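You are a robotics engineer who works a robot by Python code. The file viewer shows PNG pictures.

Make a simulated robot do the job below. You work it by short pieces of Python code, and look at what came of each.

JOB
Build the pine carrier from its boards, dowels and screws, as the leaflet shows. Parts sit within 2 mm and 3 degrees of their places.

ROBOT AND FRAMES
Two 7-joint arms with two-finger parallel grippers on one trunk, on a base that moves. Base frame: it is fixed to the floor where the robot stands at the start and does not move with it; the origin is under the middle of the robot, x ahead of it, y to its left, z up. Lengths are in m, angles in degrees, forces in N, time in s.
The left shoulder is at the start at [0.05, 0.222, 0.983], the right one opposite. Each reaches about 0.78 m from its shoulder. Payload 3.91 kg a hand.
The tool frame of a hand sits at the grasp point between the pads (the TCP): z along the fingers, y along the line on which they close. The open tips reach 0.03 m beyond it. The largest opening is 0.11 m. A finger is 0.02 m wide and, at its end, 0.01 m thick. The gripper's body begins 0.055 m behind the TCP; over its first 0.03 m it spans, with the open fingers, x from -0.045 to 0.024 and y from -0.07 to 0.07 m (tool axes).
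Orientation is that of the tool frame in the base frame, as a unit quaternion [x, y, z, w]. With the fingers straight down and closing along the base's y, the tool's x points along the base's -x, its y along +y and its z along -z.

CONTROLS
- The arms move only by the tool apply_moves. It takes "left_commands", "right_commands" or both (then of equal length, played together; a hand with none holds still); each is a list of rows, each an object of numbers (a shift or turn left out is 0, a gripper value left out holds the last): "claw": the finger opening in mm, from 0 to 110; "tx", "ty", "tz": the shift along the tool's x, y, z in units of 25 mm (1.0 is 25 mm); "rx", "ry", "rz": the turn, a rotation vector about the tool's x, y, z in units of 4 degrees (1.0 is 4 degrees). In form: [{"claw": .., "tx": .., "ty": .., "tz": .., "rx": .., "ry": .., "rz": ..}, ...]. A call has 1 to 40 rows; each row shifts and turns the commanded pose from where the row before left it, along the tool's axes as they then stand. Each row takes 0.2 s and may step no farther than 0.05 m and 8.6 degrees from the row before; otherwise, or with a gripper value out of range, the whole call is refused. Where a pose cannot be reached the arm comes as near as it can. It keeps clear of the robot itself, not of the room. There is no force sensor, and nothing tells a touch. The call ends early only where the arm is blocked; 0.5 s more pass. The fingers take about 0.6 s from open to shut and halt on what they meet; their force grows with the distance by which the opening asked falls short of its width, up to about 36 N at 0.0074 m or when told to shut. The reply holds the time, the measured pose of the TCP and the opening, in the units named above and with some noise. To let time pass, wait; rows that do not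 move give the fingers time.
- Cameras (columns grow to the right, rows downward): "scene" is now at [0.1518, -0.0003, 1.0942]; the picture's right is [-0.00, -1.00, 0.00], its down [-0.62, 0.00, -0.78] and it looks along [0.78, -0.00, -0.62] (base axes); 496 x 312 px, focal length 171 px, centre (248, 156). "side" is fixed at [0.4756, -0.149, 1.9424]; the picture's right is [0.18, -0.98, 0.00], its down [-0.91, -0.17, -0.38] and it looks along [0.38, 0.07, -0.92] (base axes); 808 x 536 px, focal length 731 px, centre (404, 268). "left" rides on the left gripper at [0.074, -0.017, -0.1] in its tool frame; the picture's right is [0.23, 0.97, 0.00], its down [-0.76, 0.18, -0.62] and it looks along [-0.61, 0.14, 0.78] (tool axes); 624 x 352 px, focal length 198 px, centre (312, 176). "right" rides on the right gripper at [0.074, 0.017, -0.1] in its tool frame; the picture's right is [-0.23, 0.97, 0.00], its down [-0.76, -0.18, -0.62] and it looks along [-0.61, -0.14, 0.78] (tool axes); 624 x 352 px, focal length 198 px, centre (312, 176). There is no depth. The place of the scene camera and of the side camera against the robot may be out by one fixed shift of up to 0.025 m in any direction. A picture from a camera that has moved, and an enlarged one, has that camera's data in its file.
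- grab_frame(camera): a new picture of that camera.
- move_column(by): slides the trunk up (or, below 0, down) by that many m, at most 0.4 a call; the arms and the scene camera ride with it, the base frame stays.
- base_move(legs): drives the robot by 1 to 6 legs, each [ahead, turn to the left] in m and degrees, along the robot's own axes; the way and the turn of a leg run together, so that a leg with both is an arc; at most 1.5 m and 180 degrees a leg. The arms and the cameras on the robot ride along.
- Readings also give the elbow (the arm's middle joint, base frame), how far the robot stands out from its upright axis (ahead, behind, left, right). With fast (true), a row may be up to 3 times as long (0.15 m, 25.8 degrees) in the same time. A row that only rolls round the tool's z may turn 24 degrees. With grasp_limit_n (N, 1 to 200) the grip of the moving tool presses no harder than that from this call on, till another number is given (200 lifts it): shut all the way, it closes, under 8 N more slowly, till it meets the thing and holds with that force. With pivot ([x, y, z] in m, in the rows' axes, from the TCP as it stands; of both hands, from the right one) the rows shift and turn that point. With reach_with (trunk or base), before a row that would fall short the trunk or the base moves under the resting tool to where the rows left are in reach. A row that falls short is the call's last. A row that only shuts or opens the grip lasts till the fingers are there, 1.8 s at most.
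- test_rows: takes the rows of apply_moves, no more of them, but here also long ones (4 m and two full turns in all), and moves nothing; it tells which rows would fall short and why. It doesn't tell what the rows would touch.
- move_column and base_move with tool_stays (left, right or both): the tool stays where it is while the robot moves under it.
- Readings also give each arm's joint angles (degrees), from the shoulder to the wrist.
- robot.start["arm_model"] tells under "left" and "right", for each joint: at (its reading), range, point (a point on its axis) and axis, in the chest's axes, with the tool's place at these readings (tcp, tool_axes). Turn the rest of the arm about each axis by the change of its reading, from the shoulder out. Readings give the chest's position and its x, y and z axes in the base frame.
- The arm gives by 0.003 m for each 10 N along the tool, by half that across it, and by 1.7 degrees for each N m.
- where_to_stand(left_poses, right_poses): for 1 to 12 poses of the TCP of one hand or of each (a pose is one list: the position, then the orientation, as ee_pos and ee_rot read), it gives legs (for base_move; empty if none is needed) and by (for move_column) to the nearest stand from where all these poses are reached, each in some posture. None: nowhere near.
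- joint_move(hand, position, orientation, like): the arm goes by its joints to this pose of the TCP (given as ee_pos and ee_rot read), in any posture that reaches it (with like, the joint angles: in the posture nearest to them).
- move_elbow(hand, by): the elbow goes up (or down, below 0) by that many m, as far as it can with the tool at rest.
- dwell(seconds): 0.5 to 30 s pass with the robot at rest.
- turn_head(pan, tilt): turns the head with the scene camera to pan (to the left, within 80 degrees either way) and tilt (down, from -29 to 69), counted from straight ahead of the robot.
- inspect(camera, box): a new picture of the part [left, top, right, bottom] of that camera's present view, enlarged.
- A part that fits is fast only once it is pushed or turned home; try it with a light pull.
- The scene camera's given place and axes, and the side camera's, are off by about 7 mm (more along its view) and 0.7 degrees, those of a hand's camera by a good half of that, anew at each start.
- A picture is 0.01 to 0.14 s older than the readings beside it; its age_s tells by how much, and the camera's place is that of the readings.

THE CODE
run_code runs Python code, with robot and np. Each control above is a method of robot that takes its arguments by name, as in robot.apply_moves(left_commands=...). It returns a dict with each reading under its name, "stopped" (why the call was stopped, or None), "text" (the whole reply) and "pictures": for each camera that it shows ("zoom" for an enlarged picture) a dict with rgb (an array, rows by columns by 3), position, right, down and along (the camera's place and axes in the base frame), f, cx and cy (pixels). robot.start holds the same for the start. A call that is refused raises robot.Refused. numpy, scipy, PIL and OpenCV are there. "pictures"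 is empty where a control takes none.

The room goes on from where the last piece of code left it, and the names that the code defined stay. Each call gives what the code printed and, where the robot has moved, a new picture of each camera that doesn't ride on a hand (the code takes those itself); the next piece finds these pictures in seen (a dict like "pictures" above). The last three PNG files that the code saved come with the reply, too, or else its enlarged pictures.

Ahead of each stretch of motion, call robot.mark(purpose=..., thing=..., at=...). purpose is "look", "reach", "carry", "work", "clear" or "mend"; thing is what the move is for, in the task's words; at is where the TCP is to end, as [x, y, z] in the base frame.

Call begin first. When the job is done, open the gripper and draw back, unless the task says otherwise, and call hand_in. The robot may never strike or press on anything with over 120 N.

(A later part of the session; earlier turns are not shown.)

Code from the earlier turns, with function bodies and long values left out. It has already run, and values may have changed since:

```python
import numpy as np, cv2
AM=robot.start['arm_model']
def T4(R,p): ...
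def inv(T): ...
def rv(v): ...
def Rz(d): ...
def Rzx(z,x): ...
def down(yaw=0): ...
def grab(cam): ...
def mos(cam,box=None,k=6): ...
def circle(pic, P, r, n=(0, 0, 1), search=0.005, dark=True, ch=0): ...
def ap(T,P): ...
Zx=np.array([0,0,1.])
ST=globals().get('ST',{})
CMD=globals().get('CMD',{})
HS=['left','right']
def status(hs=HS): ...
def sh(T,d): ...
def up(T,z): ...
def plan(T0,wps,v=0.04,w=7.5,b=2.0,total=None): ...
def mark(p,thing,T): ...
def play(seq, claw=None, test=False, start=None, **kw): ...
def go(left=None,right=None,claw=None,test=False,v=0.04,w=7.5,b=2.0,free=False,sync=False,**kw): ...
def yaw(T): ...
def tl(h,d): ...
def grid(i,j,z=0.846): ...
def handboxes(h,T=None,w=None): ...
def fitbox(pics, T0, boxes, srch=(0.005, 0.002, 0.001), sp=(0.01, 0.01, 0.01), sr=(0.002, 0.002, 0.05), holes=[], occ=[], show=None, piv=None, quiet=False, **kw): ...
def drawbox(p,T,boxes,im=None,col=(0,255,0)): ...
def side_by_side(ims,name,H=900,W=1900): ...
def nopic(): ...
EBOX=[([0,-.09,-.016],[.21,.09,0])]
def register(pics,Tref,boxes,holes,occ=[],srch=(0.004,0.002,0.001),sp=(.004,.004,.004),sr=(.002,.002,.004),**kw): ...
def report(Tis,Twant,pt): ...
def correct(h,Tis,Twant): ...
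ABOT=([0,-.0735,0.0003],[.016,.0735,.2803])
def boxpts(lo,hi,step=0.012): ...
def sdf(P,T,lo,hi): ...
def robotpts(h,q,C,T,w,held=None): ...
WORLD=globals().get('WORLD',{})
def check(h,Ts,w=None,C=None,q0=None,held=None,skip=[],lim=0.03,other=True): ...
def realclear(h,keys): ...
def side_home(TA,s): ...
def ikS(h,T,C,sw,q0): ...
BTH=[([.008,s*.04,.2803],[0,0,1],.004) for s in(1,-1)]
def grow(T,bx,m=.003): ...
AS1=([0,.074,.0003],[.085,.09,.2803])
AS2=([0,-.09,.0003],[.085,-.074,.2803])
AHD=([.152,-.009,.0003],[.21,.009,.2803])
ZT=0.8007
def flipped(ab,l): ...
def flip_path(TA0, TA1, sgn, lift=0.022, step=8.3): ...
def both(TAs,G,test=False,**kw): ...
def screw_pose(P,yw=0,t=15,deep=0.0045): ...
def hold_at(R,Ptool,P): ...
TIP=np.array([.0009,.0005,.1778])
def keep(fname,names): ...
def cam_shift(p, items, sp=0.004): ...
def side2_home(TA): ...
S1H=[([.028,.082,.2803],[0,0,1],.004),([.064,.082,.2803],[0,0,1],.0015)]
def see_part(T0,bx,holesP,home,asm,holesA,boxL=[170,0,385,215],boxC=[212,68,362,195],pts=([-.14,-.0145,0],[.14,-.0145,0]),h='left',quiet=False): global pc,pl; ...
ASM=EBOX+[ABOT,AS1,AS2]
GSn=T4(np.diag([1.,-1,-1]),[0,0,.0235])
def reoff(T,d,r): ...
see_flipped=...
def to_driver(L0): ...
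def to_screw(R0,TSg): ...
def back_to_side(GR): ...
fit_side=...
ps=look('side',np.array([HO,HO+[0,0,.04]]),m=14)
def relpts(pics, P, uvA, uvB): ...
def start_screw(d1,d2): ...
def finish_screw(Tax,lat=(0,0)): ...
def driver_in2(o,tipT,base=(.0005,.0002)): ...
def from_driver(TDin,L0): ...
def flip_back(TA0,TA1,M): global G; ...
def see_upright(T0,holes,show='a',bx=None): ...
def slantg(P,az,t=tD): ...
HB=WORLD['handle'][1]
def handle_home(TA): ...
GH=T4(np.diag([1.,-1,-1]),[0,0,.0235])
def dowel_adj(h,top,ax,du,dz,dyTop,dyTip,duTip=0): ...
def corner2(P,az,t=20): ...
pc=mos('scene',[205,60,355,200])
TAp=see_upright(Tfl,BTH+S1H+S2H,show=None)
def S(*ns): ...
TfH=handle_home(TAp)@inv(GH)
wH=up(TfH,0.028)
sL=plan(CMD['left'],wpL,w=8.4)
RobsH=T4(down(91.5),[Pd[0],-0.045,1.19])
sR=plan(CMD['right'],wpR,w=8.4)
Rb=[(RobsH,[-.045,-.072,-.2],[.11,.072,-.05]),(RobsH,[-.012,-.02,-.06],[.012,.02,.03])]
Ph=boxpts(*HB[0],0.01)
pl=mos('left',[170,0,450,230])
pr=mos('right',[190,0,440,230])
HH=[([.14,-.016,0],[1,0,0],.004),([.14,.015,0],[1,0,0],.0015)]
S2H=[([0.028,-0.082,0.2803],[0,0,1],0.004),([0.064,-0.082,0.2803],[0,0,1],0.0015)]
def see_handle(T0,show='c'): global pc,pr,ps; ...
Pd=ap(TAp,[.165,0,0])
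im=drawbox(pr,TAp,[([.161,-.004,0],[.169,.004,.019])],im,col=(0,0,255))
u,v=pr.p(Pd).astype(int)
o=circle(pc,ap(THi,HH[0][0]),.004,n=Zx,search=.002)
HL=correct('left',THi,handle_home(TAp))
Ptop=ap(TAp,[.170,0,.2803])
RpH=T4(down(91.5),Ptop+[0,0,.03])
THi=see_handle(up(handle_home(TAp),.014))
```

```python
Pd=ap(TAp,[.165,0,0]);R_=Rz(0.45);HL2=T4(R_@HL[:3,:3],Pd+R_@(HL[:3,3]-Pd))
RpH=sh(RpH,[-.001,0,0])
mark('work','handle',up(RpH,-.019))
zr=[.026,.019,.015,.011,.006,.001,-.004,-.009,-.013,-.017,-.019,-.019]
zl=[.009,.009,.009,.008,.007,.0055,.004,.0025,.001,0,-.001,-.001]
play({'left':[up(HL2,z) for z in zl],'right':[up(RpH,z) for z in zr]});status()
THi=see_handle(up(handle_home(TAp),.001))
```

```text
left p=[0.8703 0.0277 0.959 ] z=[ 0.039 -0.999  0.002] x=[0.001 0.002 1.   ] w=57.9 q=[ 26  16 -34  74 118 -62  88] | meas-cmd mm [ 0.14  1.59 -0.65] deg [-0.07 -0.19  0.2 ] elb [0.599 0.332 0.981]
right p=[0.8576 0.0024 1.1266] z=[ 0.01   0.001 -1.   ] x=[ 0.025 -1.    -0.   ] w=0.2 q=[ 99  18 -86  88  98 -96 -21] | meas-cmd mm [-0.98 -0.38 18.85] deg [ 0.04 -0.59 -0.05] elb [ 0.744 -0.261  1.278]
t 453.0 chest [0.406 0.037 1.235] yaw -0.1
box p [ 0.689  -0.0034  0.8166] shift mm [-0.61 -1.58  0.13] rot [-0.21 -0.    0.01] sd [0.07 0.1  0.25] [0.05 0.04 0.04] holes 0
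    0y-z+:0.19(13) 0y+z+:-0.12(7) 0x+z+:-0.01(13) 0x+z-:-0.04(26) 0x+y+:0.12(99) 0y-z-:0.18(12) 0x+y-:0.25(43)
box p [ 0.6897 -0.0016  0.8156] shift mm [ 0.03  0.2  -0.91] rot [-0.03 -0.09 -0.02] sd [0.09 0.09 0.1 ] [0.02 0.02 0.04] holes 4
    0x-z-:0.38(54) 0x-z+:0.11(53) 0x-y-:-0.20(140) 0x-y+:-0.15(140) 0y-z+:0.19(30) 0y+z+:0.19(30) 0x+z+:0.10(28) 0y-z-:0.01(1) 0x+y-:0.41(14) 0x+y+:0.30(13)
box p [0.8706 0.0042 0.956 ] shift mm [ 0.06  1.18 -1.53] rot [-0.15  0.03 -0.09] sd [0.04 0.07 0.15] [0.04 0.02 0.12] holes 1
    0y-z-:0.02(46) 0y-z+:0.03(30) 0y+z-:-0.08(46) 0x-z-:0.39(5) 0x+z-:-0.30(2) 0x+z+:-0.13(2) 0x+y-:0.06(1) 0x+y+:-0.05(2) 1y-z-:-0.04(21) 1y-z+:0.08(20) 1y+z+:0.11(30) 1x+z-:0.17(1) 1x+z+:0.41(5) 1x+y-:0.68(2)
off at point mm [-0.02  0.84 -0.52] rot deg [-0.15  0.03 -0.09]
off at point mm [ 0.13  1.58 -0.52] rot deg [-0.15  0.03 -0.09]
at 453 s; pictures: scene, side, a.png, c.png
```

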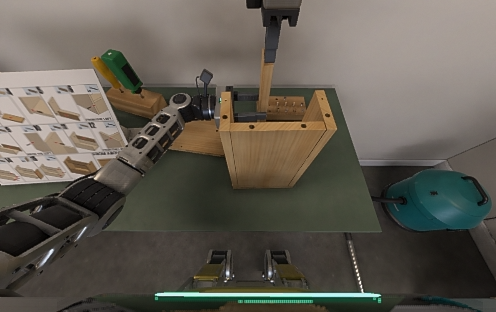

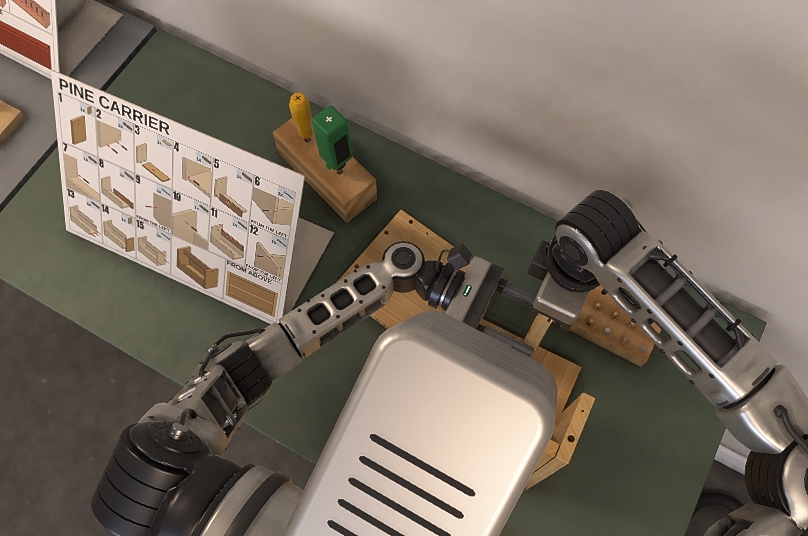

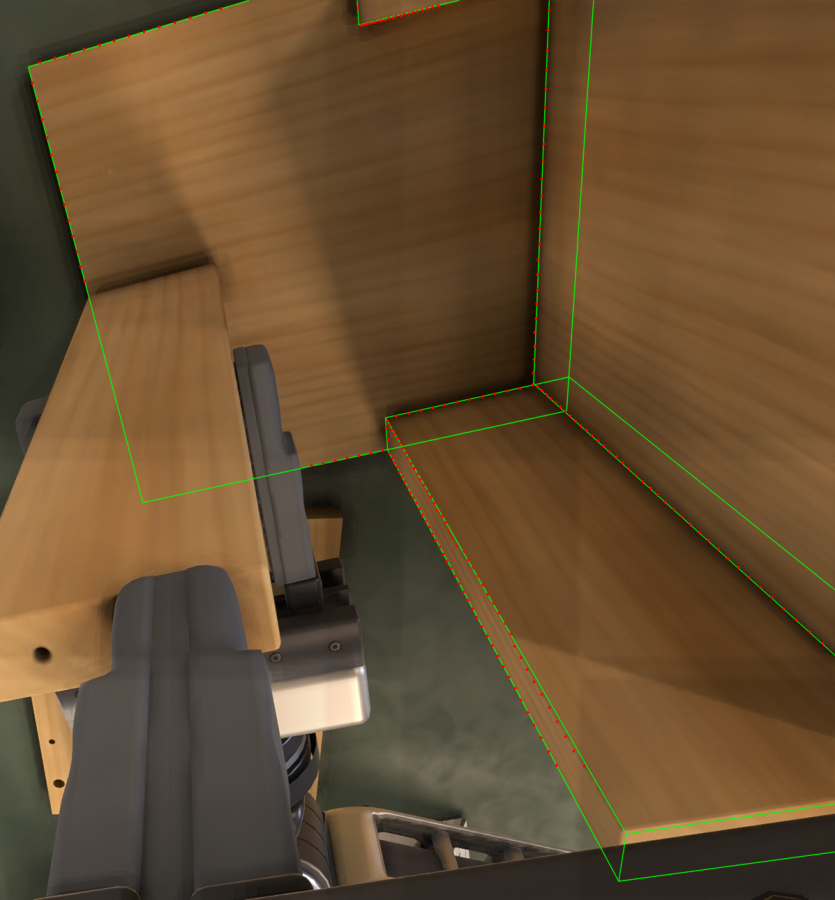

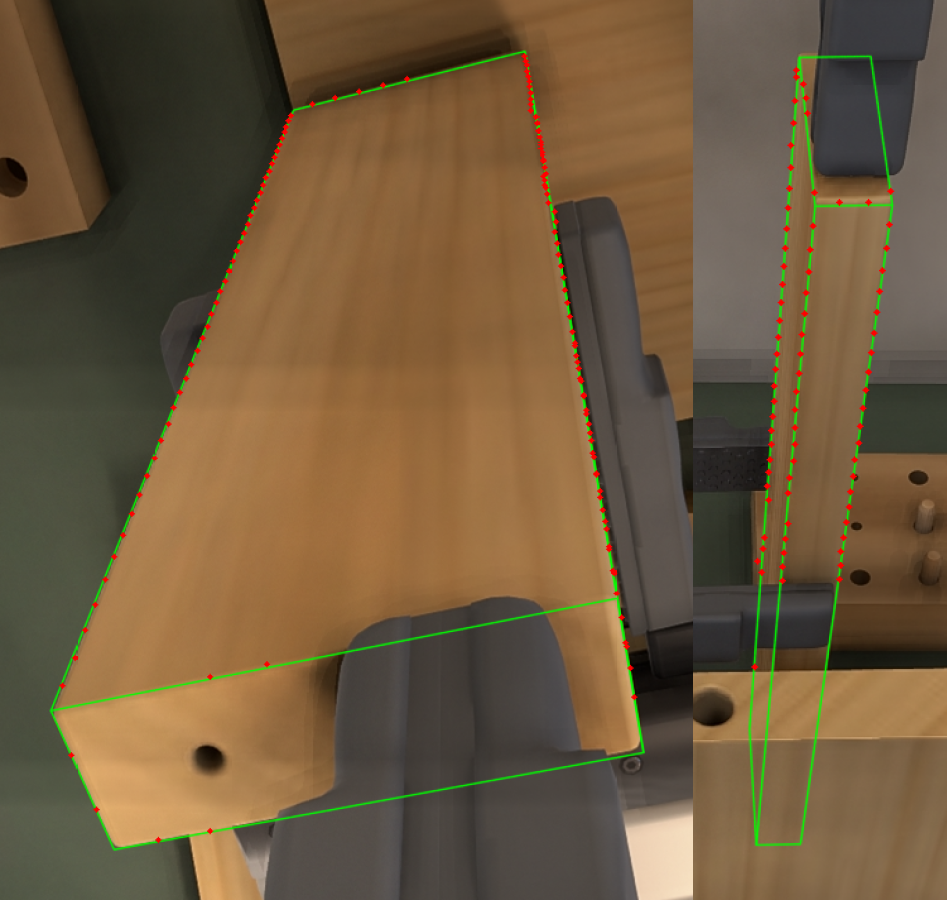

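```python
ASM=EBOX+[ABOT,AS1,AS2,AHD];WORLD['asm']=(TAp,ASM)
for ij in [(2,3),(0,3),(0,5),(1,5),(0,2),(0,4),(1,2),(1,3),(1,4)]: print(ij,grid(*ij,.8392).round(4))
print('scene cam',grab('scene').T[:3,3].round(3), AM['left']['range'])
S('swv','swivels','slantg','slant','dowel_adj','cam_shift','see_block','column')
def clr(h,T,q,C=None,w=0.017,keys=('asm',),held=None):
    C=ST['C'] if C is None else C;W=dict(WORLD);W['chest']=(C,[([-.1,-.13,-.12],[.14,.13,.06]),([-.1,-.15,-.55],[.10,.15,-.12]),([0,-.06,.06],[.18,.06,.26])])
    return {part+'-'+k:int(d*1e3) for part,(P,r) in robotpts(h,q,C,T,w,held).items() for k in keys if not(k=='chest' and part=='upper') for d in [min((sdf(P,W[k][0],lo,hi)-r).min() for lo,hi in W[k][1])] if d<0.05}
for ab in(0.86,0.88,0.90):
    WORLD['asm']=(flipped(ab,0.005),ASM);print('ab',ab)
    for ij in[(2,3),(0,3),(1,5)]:
        for yw in(30,60,90):
            T=screw_pose(grid(*ij,.8392),yw=yw,t=20,deep=.004);q,e=ikS('right',T,ST['C'],-100,[59,20,-76,73,81,-81,-40])
            print('  ',ij,yw,q.round().astype(int),'%.2f'%e,clr('right',T,q))
WORLD['asm']=(TAp,ASM)
```

```text
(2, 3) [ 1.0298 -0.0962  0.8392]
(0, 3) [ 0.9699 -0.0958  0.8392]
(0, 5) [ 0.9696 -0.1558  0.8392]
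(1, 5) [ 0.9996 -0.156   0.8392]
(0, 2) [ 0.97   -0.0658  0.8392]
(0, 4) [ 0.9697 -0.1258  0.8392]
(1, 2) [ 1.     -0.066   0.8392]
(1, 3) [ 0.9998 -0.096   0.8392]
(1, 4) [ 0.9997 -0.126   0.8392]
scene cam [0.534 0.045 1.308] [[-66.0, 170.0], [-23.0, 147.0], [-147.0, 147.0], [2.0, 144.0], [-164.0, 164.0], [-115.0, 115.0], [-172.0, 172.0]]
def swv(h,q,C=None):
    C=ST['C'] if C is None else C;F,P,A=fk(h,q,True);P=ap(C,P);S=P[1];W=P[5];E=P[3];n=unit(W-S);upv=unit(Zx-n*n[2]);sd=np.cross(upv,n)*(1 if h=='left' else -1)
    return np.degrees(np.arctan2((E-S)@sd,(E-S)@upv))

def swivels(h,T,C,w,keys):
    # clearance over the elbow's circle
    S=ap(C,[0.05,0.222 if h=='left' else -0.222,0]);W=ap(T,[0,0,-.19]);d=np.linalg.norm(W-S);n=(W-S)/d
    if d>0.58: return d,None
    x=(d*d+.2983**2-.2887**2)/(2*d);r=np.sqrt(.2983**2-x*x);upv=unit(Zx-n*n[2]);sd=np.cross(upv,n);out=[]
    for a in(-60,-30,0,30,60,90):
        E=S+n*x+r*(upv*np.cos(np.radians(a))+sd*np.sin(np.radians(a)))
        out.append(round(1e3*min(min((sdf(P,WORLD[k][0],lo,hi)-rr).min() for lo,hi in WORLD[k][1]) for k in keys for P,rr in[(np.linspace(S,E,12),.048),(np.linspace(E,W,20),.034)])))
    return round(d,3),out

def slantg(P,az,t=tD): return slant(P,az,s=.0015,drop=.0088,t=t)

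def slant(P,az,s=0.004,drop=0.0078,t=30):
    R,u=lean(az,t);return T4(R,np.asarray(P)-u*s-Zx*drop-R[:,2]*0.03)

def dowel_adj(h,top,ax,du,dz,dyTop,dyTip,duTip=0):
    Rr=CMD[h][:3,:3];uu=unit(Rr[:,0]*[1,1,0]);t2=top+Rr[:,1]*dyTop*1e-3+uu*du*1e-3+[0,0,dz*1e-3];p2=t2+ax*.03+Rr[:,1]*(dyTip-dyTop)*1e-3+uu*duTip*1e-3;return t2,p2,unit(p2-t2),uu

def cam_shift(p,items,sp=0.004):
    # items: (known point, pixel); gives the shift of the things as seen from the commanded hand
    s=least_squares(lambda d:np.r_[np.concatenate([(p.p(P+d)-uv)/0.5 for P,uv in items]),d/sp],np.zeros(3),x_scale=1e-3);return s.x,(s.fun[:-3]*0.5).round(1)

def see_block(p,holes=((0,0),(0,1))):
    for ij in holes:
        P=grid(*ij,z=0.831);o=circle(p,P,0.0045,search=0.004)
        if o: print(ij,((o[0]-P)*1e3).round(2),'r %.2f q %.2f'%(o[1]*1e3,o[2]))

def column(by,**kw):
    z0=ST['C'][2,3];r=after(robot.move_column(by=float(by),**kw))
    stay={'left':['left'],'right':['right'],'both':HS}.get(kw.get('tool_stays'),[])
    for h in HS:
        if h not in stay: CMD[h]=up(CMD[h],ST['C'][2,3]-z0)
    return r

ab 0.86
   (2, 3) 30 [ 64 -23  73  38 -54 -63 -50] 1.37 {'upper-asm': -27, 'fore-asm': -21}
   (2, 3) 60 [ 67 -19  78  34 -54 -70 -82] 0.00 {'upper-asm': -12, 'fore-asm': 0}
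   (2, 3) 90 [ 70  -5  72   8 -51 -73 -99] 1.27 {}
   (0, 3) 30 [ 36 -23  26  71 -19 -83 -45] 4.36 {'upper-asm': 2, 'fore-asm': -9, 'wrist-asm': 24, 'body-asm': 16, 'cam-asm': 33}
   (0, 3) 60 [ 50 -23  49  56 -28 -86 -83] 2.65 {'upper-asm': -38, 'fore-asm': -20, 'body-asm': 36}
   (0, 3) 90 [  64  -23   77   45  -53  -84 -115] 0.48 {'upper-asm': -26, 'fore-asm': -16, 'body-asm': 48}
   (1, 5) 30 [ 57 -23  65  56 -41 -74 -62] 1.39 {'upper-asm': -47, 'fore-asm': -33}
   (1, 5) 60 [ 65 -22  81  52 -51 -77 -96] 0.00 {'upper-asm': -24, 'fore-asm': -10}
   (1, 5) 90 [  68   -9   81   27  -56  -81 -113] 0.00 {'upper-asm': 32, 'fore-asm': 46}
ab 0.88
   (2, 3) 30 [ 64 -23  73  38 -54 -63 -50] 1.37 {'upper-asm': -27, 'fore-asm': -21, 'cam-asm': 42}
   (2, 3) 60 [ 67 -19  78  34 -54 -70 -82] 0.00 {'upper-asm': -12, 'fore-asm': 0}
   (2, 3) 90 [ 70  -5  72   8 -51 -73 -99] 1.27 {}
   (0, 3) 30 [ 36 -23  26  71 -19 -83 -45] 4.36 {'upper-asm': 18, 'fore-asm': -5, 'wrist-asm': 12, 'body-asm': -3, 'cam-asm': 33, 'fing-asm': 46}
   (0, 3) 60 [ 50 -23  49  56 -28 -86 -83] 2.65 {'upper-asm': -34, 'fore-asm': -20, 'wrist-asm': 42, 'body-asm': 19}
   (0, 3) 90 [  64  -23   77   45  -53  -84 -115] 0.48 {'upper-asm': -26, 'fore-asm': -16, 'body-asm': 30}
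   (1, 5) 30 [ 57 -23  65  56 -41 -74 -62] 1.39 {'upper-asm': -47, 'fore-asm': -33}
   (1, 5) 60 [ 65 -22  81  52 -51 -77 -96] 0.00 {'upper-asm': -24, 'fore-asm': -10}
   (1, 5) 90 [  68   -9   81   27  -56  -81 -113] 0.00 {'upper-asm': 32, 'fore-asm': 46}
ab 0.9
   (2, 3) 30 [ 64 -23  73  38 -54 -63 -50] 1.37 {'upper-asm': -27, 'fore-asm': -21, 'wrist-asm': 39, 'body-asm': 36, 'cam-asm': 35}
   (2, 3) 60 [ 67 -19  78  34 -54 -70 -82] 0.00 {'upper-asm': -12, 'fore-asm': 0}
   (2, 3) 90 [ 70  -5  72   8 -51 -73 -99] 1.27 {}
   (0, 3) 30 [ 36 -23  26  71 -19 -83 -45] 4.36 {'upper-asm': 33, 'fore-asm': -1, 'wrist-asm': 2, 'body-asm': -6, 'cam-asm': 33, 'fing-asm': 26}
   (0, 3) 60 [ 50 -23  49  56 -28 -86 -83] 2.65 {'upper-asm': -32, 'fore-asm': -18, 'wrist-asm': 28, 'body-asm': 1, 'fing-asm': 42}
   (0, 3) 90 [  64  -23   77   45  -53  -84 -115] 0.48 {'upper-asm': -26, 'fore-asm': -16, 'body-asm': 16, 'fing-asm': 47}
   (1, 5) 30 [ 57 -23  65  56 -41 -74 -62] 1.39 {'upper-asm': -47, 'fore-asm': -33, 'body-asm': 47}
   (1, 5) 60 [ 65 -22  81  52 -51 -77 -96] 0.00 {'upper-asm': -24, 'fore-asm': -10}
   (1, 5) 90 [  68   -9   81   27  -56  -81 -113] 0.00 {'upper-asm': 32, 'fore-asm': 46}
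at 453 s; pictures: none, as the robot has not moved
```

```python
for ab in(0.86,0.88,0.90):
    TAf=flipped(ab,0.005);WORLD['asm']=(TAf,ASM);print('ab',ab)
    for ij in[(2,3),(0,3),(1,5)]:
        for yw in(30,60,85):
            T=screw_pose(grid(*ij,.8392),yw=yw,t=20,deep=.004);o=[]
            for sw in(70,100,125):
                q,e=ikS('right',T,ST['C'],sw,[59,20,-76,73,81,-81,-40]);o.append((sw,round(e,2),clr('right',T,q)))
            print('  ',ij,yw,q.round().astype(int),o)
    HO=ap(TAf,[.196,0,-.016])
    for yw in(-85,-120):
        T=hold_at(down(yw),TIP,HO+[0,0,.03])
        for sw in(40,70):
            q,e=ikS('left',T,ST['C'],sw,[90,50,-80,95,100,-90,0]);print('   driver',yw,sw,q.round().astype(int),'%.2f'%e,clr('left',T,q,w=.042,keys=('chest',)))
    T=side_home(TAf,1)@inv(GSn)
    for sw in(60,90,120,150):
        q,e=ikS('left',T,ST['C'],sw,[27,17,-34,76,118,-62,-90]);print('   side1',sw,q.round().astype(int),'%.2f'%e,clr('left',T,q,w=.085,keys=('leaflet','drivers')))
WORLD['asm']=(TAp,ASM)
```

```text
ab 0.86
   (2, 3) 30 [ 56  15 -56  50  52 -65  -4] [(70, np.float64(0.0), {}), (100, np.float64(0.0), {}), (125, np.float64(0.0), {})]
   (2, 3) 60 [ 60  11 -55  34  66 -67 -47] [(70, np.float64(0.0), {}), (100, np.float64(0.0), {}), (125, np.float64(0.0), {})]
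   (2, 3) 85 [ 69   2 -63   8  82 -69 -86] [(70, np.float64(0.86), {}), (100, np.float64(0.86), {}), (125, np.float64(0.86), {})]
   (0, 3) 30 [ 46  24 -54  74  47 -71   7] [(70, np.float64(0.0), {'fore-asm': 32, 'wrist-asm': 24, 'body-asm': 16, 'cam-asm': 33}), (100, np.float64(0.0), {'fore-asm': 32, 'wrist-asm': 24, 'body-asm': 16, 'cam-asm': 33}), (125, np.float64(0.0), {'fore-asm': 32, 'wrist-asm': 24, 'body-asm': 16, 'cam-asm': 33})]
   (0, 3) 60 [ 49  23 -53  65  60 -72 -32] [(70, np.float64(0.0), {'body-asm': 36}), (100, np.float64(0.0), {'body-asm': 36}), (125, np.float64(0.0), {'body-asm': 36})]
   (0, 3) 85 [ 54  19 -53  52  68 -76 -65] [(70, np.float64(0.0), {'body-asm': 46}), (100, np.float64(0.0), {'body-asm': 46}), (125, np.float64(0.0), {'body-asm': 46})]
   (1, 5) 30 [ 48  26 -50  64  51 -69  -5] [(70, np.float64(0.0), {}), (100, np.float64(0.0), {}), (125, np.float64(0.0), {})]
   (1, 5) 60 [ 53  24 -50  52  64 -71 -45] [(70, np.float64(0.0), {}), (100, np.float64(0.0), {}), (125, np.float64(0.0), {})]
   (1, 5) 85 [ 60  17 -52  33  71 -76 -80] [(70, np.float64(0.0), {}), (100, np.float64(0.0), {}), (125, np.float64(0.0), {})]
   driver -85 40 [ 151    9 -100   97  150  -87   -5] 0.00 {'fore-chest': 23, 'wrist-chest': 35, 'body-chest': 11, 'cam-chest': 28, 'fing-chest': 40}
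   driver -85 70 [ 128    8  -76   97  131 -102   13] 0.00 {'fore-chest': 43, 'wrist-chest': 35, 'body-chest': 11, 'cam-chest': 28, 'fing-chest': 40}
   driver -120 40 [ 151    9 -100   97  150  -87  -40] 0.00 {'fore-chest': 23, 'wrist-chest': 35, 'body-chest': 9, 'fing-chest': 40}
   driver -120 70 [ 128    8  -76   97  131 -101  -22] 0.00 {'fore-chest': 43, 'wrist-chest': 35, 'body-chest': 9, 'fing-chest': 40}
   side1 60 [  40   45  -74   83  164  -54 -118] 3.72 {'fore-leaflet': 23, 'wrist-leaflet': 34}
   side1 90 [  39   44  -72   82  164  -54 -118] 0.85 {'fore-leaflet': 24, 'wrist-leaflet': 34}
   side1 120 [  24   37  -46   82  140  -61 -104] 0.00 {'fore-leaflet': 28, 'wrist-leaflet': 34}
   side1 150 [ 12  20 -17  82 113 -77 -91] 0.00 {'fore-leaflet': 37, 'wrist-leaflet': 34}
ab 0.88
   (2, 3) 30 [ 56  15 -56  50  52 -65  -4] [(70, np.float64(0.0), {'fore-asm': 49, 'cam-asm': 42}), (100, np.float64(0.0), {'fore-asm': 49, 'cam-asm': 42}), (125, np.float64(0.0), {'fore-asm': 44, 'cam-asm': 42})]
   (2, 3) 60 [ 60  11 -55  34  66 -67 -47] [(70, np.float64(0.0), {}), (100, np.float64(0.0), {}), (125, np.float64(0.0), {})]
   (2, 3) 85 [ 69   2 -63   8  82 -69 -86] [(70, np.float64(0.86), {}), (100, np.float64(0.86), {}), (125, np.float64(0.86), {})]
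   (0, 3) 30 [ 46  24 -54  74  47 -71   7] [(70, np.float64(0.0), {'fore-asm': 20, 'wrist-asm': 12, 'body-asm': -3, 'cam-asm': 33, 'fing-asm': 46}), (100, np.float64(0.0), {'fore-asm': 20, 'wrist-asm': 12, 'body-asm': -3, 'cam-asm': 33, 'fing-asm': 46}), (125, np.float64(0.0), {'fore-asm': 20, 'wrist-asm': 12, 'body-asm': -3, 'cam-asm': 33, 'fing-asm': 46})]
   (0, 3) 60 [ 49  23 -53  65  60 -72 -32] [(70, np.float64(0.0), {'wrist-asm': 42, 'body-asm': 19}), (100, np.float64(0.0), {'wrist-asm': 42, 'body-asm': 19}), (125, np.float64(0.0), {'wrist-asm': 42, 'body-asm': 19})]
   (0, 3) 85 [ 54  19 -53  52  68 -76 -65] [(70, np.float64(0.0), {'body-asm': 27}), (100, np.float64(0.0), {'body-asm': 27}), (125, np.float64(0.0), {'body-asm': 27})]
   (1, 5) 30 [ 48  26 -50  64  51 -69  -5] [(70, np.float64(0.0), {}), (100, np.float64(0.0), {}), (125, np.float64(0.0), {})]
   (1, 5) 60 [ 53  24 -50  52  64 -71 -45] [(70, np.float64(0.0), {}), (100, np.float64(0.0), {}), (125, np.float64(0.0), {})]
   (1, 5) 85 [ 60  17 -52  33  71 -76 -80] [(70, np.float64(0.0), {}), (100, np.float64(0.0), {}), (125, np.float64(0.0), {})]
   driver -85 40 [ 150    8 -103   94  149  -87   -8] 0.00 {'fore-chest': 36, 'body-chest': 31, 'cam-chest': 48}
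   driver -85 70 [ 128    9  -79   94  130 -102    9] 0.00 {'body-chest': 31, 'cam-chest': 48}
   driver -120 40 [ 150    8 -103   94  149  -87  -43] 0.00 {'fore-chest': 35, 'body-chest': 29}
   driver -120 70 [ 128    9  -78   94  130 -102  -26] 0.00 {'body-chest': 29}
   side1 60 [  43   42  -74   78  164  -56 -117] 3.79 {'fore-leaflet': 17, 'wrist-leaflet': 37}
   side1 90 [  41   42  -72   77  164  -57 -118] 0.92 {'fore-leaflet': 17, 'wrist-leaflet': 37}
   side1 120 [  27   35  -47   77  141  -63 -104] 0.00 {'fore-leaflet': 23, 'wrist-leaflet': 37}
   side1 150 [ 16  20 -18  77 114 -78 -92] 0.00 {'fore-leaflet': 33, 'wrist-leaflet': 37}
ab 0.9
   (2, 3) 30 [ 56  15 -56  50  52 -65  -4] [(70, np.float64(0.0), {'fore-asm': 39, 'wrist-asm': 39, 'body-asm': 36, 'cam-asm': 35}), (100, np.float64(0.0), {'fore-asm': 39, 'wrist-asm': 39, 'body-asm': 36, 'cam-asm': 35}), (125, np.float64(0.0), {'fore-asm': 36, 'wrist-asm': 39, 'body-asm': 36, 'cam-asm': 35})]
   (2, 3) 60 [ 60  11 -55  34  66 -67 -47] [(70, np.float64(0.0), {}), (100, np.float64(0.0), {}), (125, np.float64(0.0), {})]
   (2, 3) 85 [ 69   2 -63   8  82 -69 -86] [(70, np.float64(0.86), {}), (100, np.float64(0.86), {}), (125, np.float64(0.86), {})]
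   (0, 3) 30 [ 46  24 -54  74  47 -71   7] [(70, np.float64(0.0), {'fore-asm': 14, 'wrist-asm': 2, 'body-asm': -6, 'cam-asm': 33, 'fing-asm': 26}), (100, np.float64(0.0), {'fore-asm': 14, 'wrist-asm': 2, 'body-asm': -6, 'cam-asm': 33, 'fing-asm': 26}), (125, np.float64(0.0), {'fore-asm': 14, 'wrist-asm': 2, 'body-asm': -6, 'cam-asm': 33, 'fing-asm': 26})]
   (0, 3) 60 [ 49  23 -53  65  60 -72 -32] [(70, np.float64(0.0), {'fore-asm': 47, 'wrist-asm': 28, 'body-asm': 1, 'fing-asm': 42}), (100, np.float64(0.0), {'fore-asm': 47, 'wrist-asm': 28, 'body-asm': 1, 'fing-asm': 42}), (125, np.float64(0.0), {'fore-asm': 47, 'wrist-asm': 28, 'body-asm': 1, 'fing-asm': 42})]
   (0, 3) 85 [ 54  19 -53  52  68 -76 -65] [(70, np.float64(0.0), {'wrist-asm': 48, 'body-asm': 11, 'fing-asm': 47}), (100, np.float64(0.0), {'wrist-asm': 48, 'body-asm': 11, 'fing-asm': 47}), (125, np.float64(0.0), {'wrist-asm': 48, 'body-asm': 11, 'fing-asm': 47})]
   (1, 5) 30 [ 48  26 -50  64  51 -69  -5] [(70, np.float64(0.0), {'body-asm': 47}), (100, np.float64(0.0), {'body-asm': 47}), (125, np.float64(0.0), {'body-asm': 47})]
   (1, 5) 60 [ 53  24 -50  52  64 -71 -45] [(70, np.float64(0.0), {}), (100, np.float64(0.0), {}), (125, np.float64(0.0), {})]
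   (1, 5) 85 [ 60  17 -52  33  71 -76 -80] [(70, np.float64(0.0), {}), (100, np.float64(0.0), {}), (125, np.float64(0.0), {})]
   driver -85 40 [ 149    7 -105   91  149  -88  -11] 0.00 {'fore-chest': 48}
   driver -85 70 [ 128    8  -81   91  129 -102    5] 0.00 {}
   driver -120 40 [ 149    7 -105   91  149  -88  -46] 0.00 {'fore-chest': 48, 'body-chest': 49}
   driver -120 70 [ 128    8  -81   91  129 -102  -30] 0.00 {'body-chest': 49}
   side1 60 [  45   40  -74   72  164  -59 -116] 3.86 {'fore-leaflet': 12, 'wrist-leaflet': 43}
   side1 90 [  44   39  -73   72  164  -59 -117] 0.99 {'fore-leaflet': 13, 'wrist-leaflet': 43}
   side1 120 [  31   33  -49   71  143  -65 -105] 0.00 {'fore-leaflet': 18, 'wrist-leaflet': 43}
   side1 150 [ 21  19 -19  71 115 -79 -94] 0.00 {'fore-leaflet': 31, 'wrist-leaflet': 43}
at 453 s; pictures: none, as the robot has not moved
```

```python
WORLD['asm']=(TAp,ASM)
L0=side_home(TAp,1)@inv(GSn);R0=side2_home(TAp)@inv(GSn)
R0=TAp@T4(np.array([[0,1.,0],[0,0,1],[1,0,0]]),[.0425,-.1055,.14])
print(L0.round(3),R0.round(3))
Lc=CMD['left'];tilt=lambda T,t,d:T4(rv([t,0,0])@T[:3,:3],T[:3,3]+d)
wpL=[(sh(Lc,[0,.004,.002]),.0012),(tilt(Lc,4,[0,.03,.006]),.016),tilt(Lc,24,[-.01,.085,.012]),tilt(L0,27,[.085,.027,.014]),tilt(L0,22,[.03,.028,.010]),(tilt(L0,10,[0,.024,.004]),.014),(L0,.012)]
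wpR=[(up(RpH,.004),.008),(up(RpH,.03),.016),T4(Rzx([0,.25,-.97],[-.45,-.87,0]),[.84,-.07,1.165]),T4(Rzx([0,.6,-.8],[-1,0,0]),[.79,-.15,1.10]),T4(Rzx([0,.9,-.42],[-.65,.3,.7]),[.745,-.17,1.01]),sh(R0,[0,-.045,.004]),(R0,.016)]
sL=plan(CMD['left'],wpL,w=8.4);sR=plan(CMD['right'],wpR,w=8.4)
check('left',sL[3:],w=.104,other=False,lim=0.04);check('right',sR[4:],w=.104,other=False,lim=0.04)
r=play({'left':sL,'right':sR},test=True)
for i,T in enumerate(sL):
    o=clr('left',T,ST['left_joint angles'],w=.104,keys=('asm',));print(i,T[:3,3].round(3),{k:v for k,v in o.items() if k[:4] in('fing','body','cam-')})
```

```text
[[ 0.    -1.     0.027  0.729]
 [ 0.    -0.027 -1.     0.105]
 [ 1.     0.     0.     0.956]
 [ 0.     0.     0.     1.   ]] [[ 0.     1.    -0.027  0.735]
 [ 0.     0.027  1.    -0.106]
 [ 1.     0.     0.     0.956]
 [ 0.     0.     0.     1.   ]]
left 14 rows, end q [ -6.  26. -15. 105. 113. -68.  92.] limit margin 32 err 0.000 | body-asm 26@0, fing-asm 2@6
right 30 rows, end q [ -5.  31.  -7.  98. 120. -81.  89.] limit margin 20 err 0.000 | fing-asm 4@14
34 rows: every row is in reach
0 [0.87  0.026 0.96 ] {'body-asm': 25, 'fing-asm': 22}
1 [0.87  0.027 0.96 ] {'body-asm': 25, 'fing-asm': 22}
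2 [0.87  0.028 0.961] {'body-asm': 25, 'fing-asm': 22}
3 [0.87  0.029 0.961] {'body-asm': 25, 'fing-asm': 22}
4 [0.87  0.035 0.962] {'body-asm': 25, 'fing-asm': 22}
5 [0.87  0.049 0.964] {'body-asm': 26, 'fing-asm': 22}
6 [0.868 0.068 0.967] {'body-asm': 32, 'fing-asm': 27}
7 [0.864 0.09  0.969] {'body-asm': 45, 'fing-asm': 24}
8 [0.851 0.11  0.971] {'fing-asm': 17}
9 [0.822 0.126 0.97 ] {'fing-asm': 2}
10 [0.786 0.132 0.968] {'fing-asm': 9}
11 [0.758 0.132 0.966] {'fing-asm': 10}
12 [0.742 0.13  0.963] {'fing-asm': 9}
13 [0.732 0.126 0.961] {'fing-asm': 7}
14 [0.729 0.116 0.958] {'fing-asm': 9}
15 [0.729 0.108 0.957] {'fing-asm': 9}
16 [0.729 0.105 0.956] {'fing-asm': 9}
at 453 s; pictures: scene, side
```

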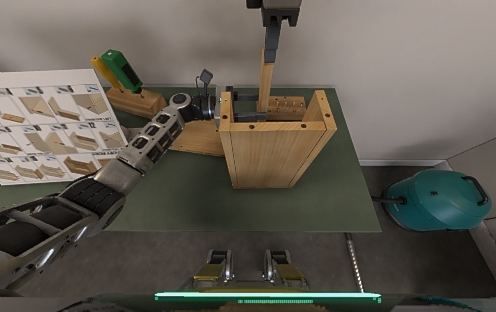

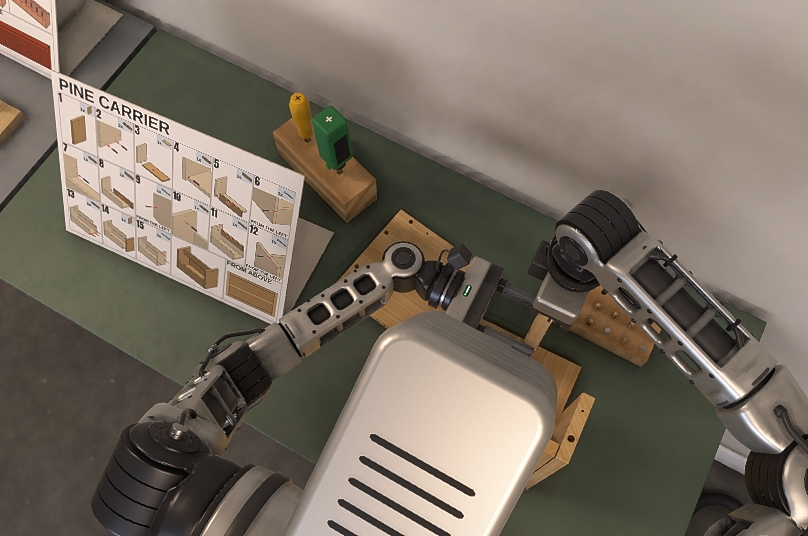

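```python
wpL=[(sh(Lc,[0,.003,.002]),.0008),(tilt(Lc,4,[0,.03,.006]),.012),(tilt(Lc,26,[-.003,.085,.014]),.02),(tilt(Lc,36,[-.025,.112,.02]),.02),(tilt(L0,34,[.085,.033,.018]),.02),(tilt(L0,26,[.025,.034,.012]),.02),(tilt(L0,14,[0,.030,.005]),.014),(L0,.009)]
wpR=[(up(RpH,.004),.008),(up(RpH,.03),.016),T4(Rzx([0,.25,-.97],[-.45,-.87,0]),[.845,-.075,1.17]),T4(Rzx([0,.6,-.8],[-1,0,0]),[.795,-.175,1.11]),T4(Rzx([0,.9,-.42],[-.65,.3,.7]),[.745,-.175,1.01]),sh(R0,[0,-.045,.004]),(R0,.016)]
sL=plan(CMD['left'],wpL,w=8.4);sR=plan(CMD['right'],wpR,w=8.4)
check('left',sL[3:],w=.104,other=False,lim=0.05);check('right',sR[6:-4],w=.104,other=False,lim=0.04)
r=play({'left':sL,'right':sR},test=True)
print([clr('left',T,ST['left_joint angles'],w=.104,keys=('asm',)).get('fing-asm') for T in sL])
print([clr('left',T,ST['left_joint angles'],w=.104,keys=('leaflet',)).get('wrist-leaflet') for T in sL])
print([clr('right',T,ST['right_joint angles'],w=.104,keys=('asm',)).get('fing-asm') for T in sR]);nopic()
```

```text
left 21 rows, end q [ -6.  27. -16. 105. 113. -68.  92.] limit margin 30 err 0.000 | body-asm 26@0, fing-asm 9@17
right 24 rows, end q [ -4.  41.  -8.  96. 129. -82.  83.] limit margin 21 err 0.000 | fing-asm 22@13
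34 rows: every row is in reach
[22, 22, 22, 22, 22, 22, 22, 26, 29, 28, 28, 21, 14, 15, 16, 16, 17, 16, 14, 12, 9, 9, 9, 9]
[None, None, None, None, None, None, None, None, None, None, None, None, None, None, None, None, None, None, None, None, None, None, None, None]
[10, 10, 10, 12, 22, 31, 37, None, None, None, 46, 41, 37, 34, 30, 28, 30, 28, 23, 22, 24, 28, 32, 36, 38, 38, 36, 35, 33, 29, 18, 9, 9, 9]
at 453 s; pictures: scene, side
```

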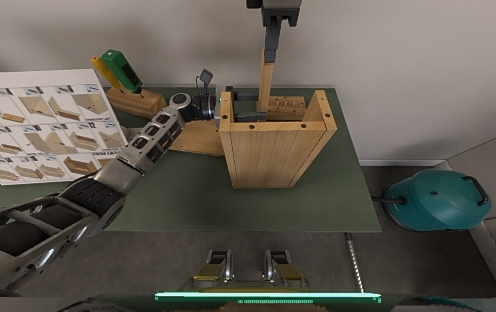

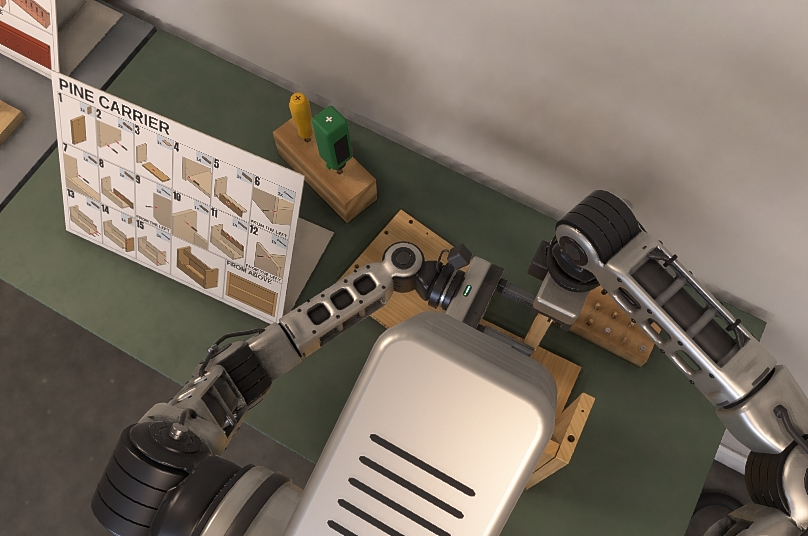

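```python
mark('reach','side',R0)
play({'left':sL,'right':sR},claw={'left':{0:80,8:104},'right':{10:104}});status()
realclear('left',['leaflet']);
ML=fit_side('left',side_home(TAp,1));MR=fit_side('right',side2_home(TAp))
TAn=see_upright(TAp,BTH+S1H+S2H+[([.165,0,.2803],[0,0,1],.004)]);print(TAn[:3,3],yaw(TAn))
```

```text
left p=[0.7289 0.1049 0.9545] z=[ 0.028 -1.    -0.006] x=[ 0.001 -0.006  1.   ] w=103.8 q=[  0  39 -30 105 127 -56  84] | meas-cmd mm [-0.38  0.07 -1.96] deg [0.32 0.04 0.04] elb [0.479 0.441 0.999]
right p=[ 0.7354 -0.1072  0.956 ] z=[-0.031  1.    -0.004] x=[-0.004  0.004  1.   ] w=103.6 q=[ 15  58 -49  98 155 -60  65] | meas-cmd mm [ 0.46 -1.01 -0.47] deg [-0.23 -0.23  0.21] elb [ 0.513 -0.429  1.075]
t 460.1 chest [0.41  0.039 1.236] yaw -0.1
swivel 127 {'leaflet': 78}
box p [0.7302 0.0803 0.9565] shift mm [ 0.26 -0.94  0.  ] rot [-0.15 -0.07  0.01] sd [0.08 0.19 0.1 ] [0.19 0.1  0.29] holes 0
    0y-z+:-0.01(22) 0y+z+:-0.00(19)
[[ 1.      0.0012 -0.0026  0.    ]
 [ 0.0012 -1.      0.0001 -0.0002]
 [-0.0026 -0.0001 -1.      0.0244]
 [ 0.      0.      0.      1.    ]]
box p [ 0.7344 -0.0807  0.9565] shift mm [ 0.11  1.99 -0.  ] rot [ 0.29  0.18 -0.01] sd [0.1  0.23 0.1 ] [0.2  0.11 0.29] holes 0
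    0y-z-:-0.04(23) 0y+z-:-0.03(20)
[[ 1.     -0.003   0.0052 -0.    ]
 [ 0.003   1.      0.0002  0.0002]
 [-0.0052 -0.0002  1.      0.0255]
 [ 0.      0.      0.      1.    ]]
box p [ 0.6897 -0.0018  0.8163] shift mm [ 0.03  0.08 -0.25] rot [-0.03 -0.17  0.03] sd [0.09 0.08 0.08] [0.02 0.02 0.02] holes 6
    0x-z-:0.49(53) 0x-z+:0.15(56) 0x-y-:-0.10(161) 0x-y+:-0.28(159) 0y-z+:0.00(39) 0y+z+:0.10(39) 0x+z+:0.11(30) 0y-z-:0.03(1) 0x+y-:0.28(15) 0x+y+:0.09(50)
[ 0.6897 -0.0018  0.8165] 1.5779439372942377
at 460 s; pictures: scene, side, a.png
```

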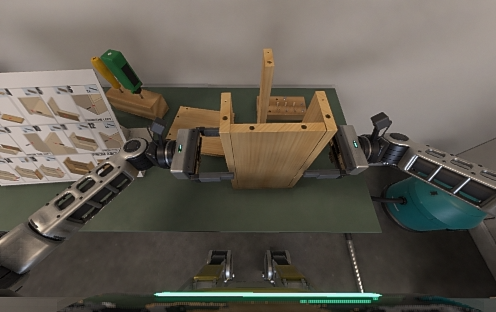

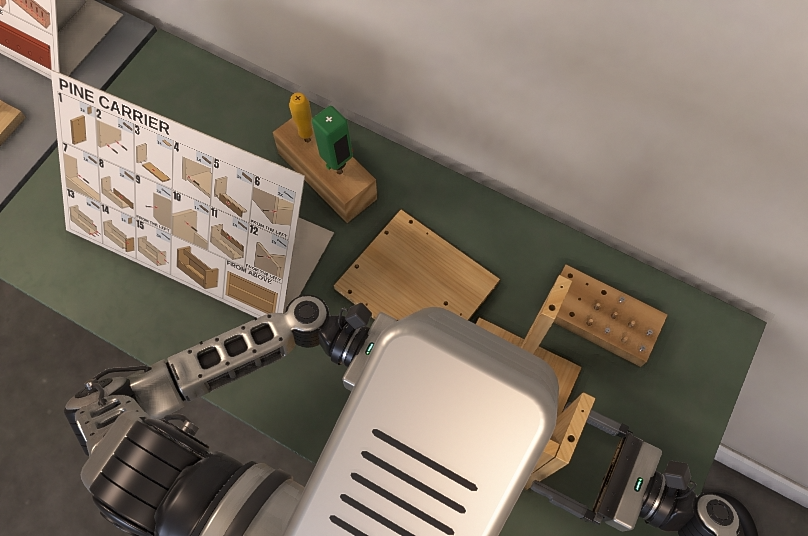

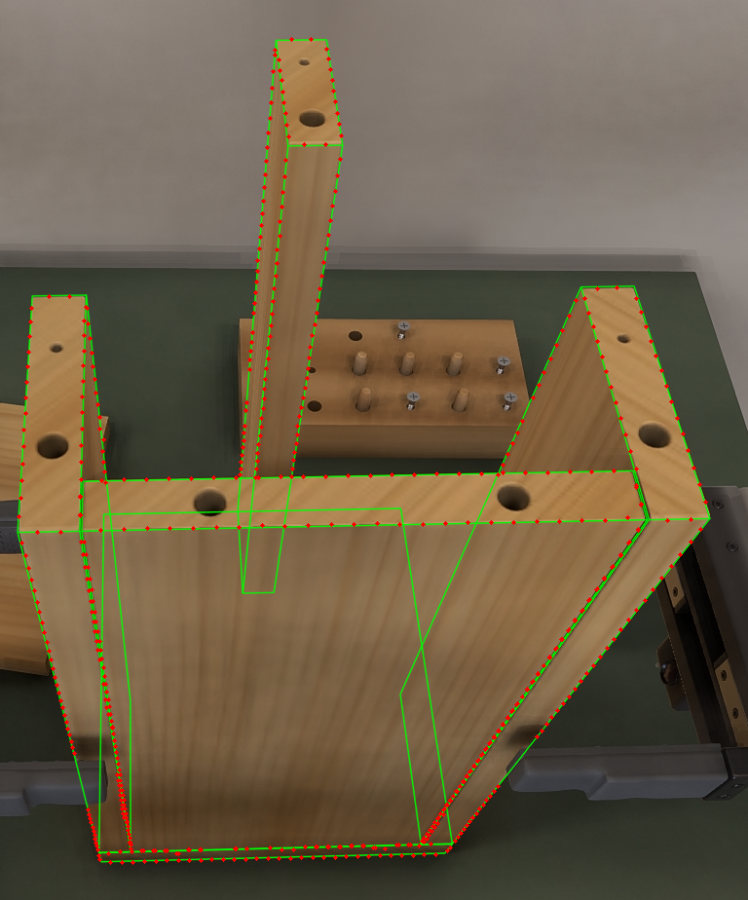

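```python
TAf=flipped(0.88,-0.008)
TLg=tl('left',[0,0,.0008]);TRg=tl('right',[0,0,.0018])
G={'left':inv(TAp)@TLg,'right':inv(TAp)@TRg}
TAs=flip_path(TAp,up(TAf,.016),1)[:-1]+[up(TAf,z) for z in(.014,.008,.003,.0005,-.0006)]
WORLD.pop('asm',None)
for h in HS: check(h,[T@G[h] for T in TAs],held=(inv(G[h]),ASM) if h=='left' else None,other=False,lim=0.06,w=0.085)
r=both(TAs,G,test=True)
Pa=np.concatenate([boxpts(lo,hi,.02) for lo,hi in ASM])
print([(int(ap(T,Pa)[:,0].min()*1e3),int((ap(T,Pa)[:,2].min()-ZT)*1e3)) for T in TAs]);nopic()
```

```text
left 30 rows, end q [ 15.  16. -16.  78. 109. -78. -91.] limit margin 36 err 0.000 | held-table -1@29, held-block 33@3, held-B 13@1, wrist-leaflet 47@19, fore-leaflet 48@29, cam-B 19@29, cam-table 35@29
right 30 rows, end q [ 15.  24. -10.  73. 116. -88. -94.] limit margin 22 err 0.000 | cam-table 35@29
30 rows: every row is in reach
[(687, 1), (686, 7), (679, 12), (666, 14), (653, 16), (642, 20), (633, 26), (627, 35), (623, 46), (621, 61), (623, 77), (627, 96), (634, 116), (638, 128), (622, 109), (608, 92), (599, 76), (593, 61), (591, 50), (594, 40), (601, 33), (612, 25), (627, 19), (646, 15), (663, 15), (670, 14), (670, 8), (670, 2), (670, 0), (670, 0)]
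at 460 s; pictures: scene, side
```

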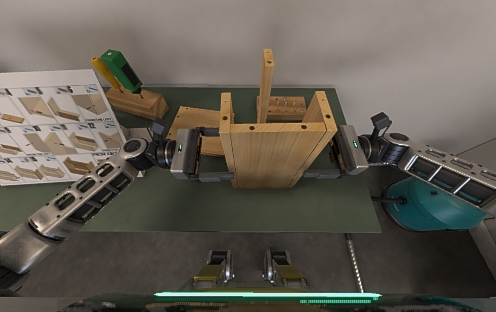

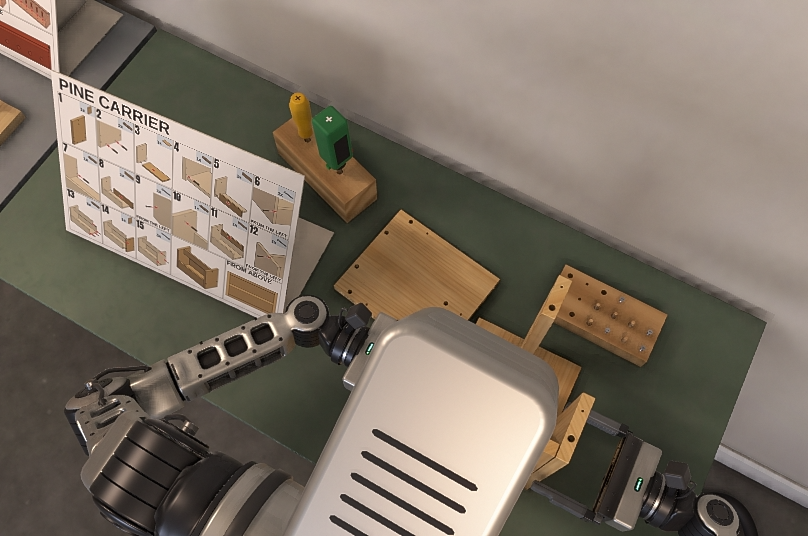

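```python
mark('reach','side',TRg);play({'left':[TLg],'right':[TRg]},claw={'left':0,'right':0});status()
if min(ST['left_gripper_width'],ST['right_gripper_width'])>0.080 and max(ST['left_gripper_width'],ST['right_gripper_width'])<0.087:
    mark('carry','carrier',TAf@G['left']);both(TAs,G);status();WORLD['asm']=(TAf,ASM);realclear('left',['leaflet'])
    TE=see_flipped(TAf,['hs'],show='a')
```

```text
left p=[0.7295 0.1051 0.9544] z=[ 0.027 -1.    -0.005] x=[ 0.002 -0.005  1.   ] w=84.8 q=[  0  39 -30 105 127 -56  84] | meas-cmd mm [ 0.17  1.14 -2.14] deg [0.31 0.12 0.01] elb [0.48  0.438 1.   ]
right p=[ 0.7352 -0.1081  0.9569] z=[-0.032  0.999 -0.005] x=[-0.003  0.005  1.   ] w=84.7 q=[ 15  58 -49  99 155 -60  65] | meas-cmd mm [ 0.31 -3.71  0.37] deg [-0.3  -0.19  0.29] elb [ 0.512 -0.432  1.078]
t 460.8 chest [0.41  0.038 1.236] yaw -0.1
left p=[0.838  0.0982 0.9411] z=[ 0.004 -1.     0.004] x=[-0.    -0.004 -1.   ] w=84.8 q=[ 14  13 -12  78 106 -82 -90] | meas-cmd mm [0.49 1.47 0.69] deg [-0.2   0.02  0.22] elb [0.552 0.323 0.96 ]
right p=[ 0.8384 -0.114   0.942 ] z=[-0.002  1.    -0.007] x=[ 0.004 -0.007 -1.   ] w=84.7 q=[ 16  26 -12  73 118 -87 -94] | meas-cmd mm [ 0.9  -2.28  1.59] deg [-0.38 -0.21  0.1 ] elb [ 0.551 -0.309  0.983]
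t 467.0 chest [0.41  0.038 1.236] yaw -0.1
swivel 161 {'leaflet': 49}
box p [ 0.8797 -0.0052  1.0822] shift mm [-0.37  2.86  1.09] rot [-0.89 -0.08  0.18] sd [0.11 0.07 0.1 ] [0.06 0.04 0.03] holes 1
    0y-z-:0.01(35) 0y+z-:-0.00(35) 0x-z-:0.01(30) 0x+z-:0.01(30) 0x+z+:0.01(30) 0x+y-:-0.00(2) 0x+y+:-0.00(2)
tilt [-0.89 -0.08  0.18]
at 467 s; pictures: scene, side, a.png
```

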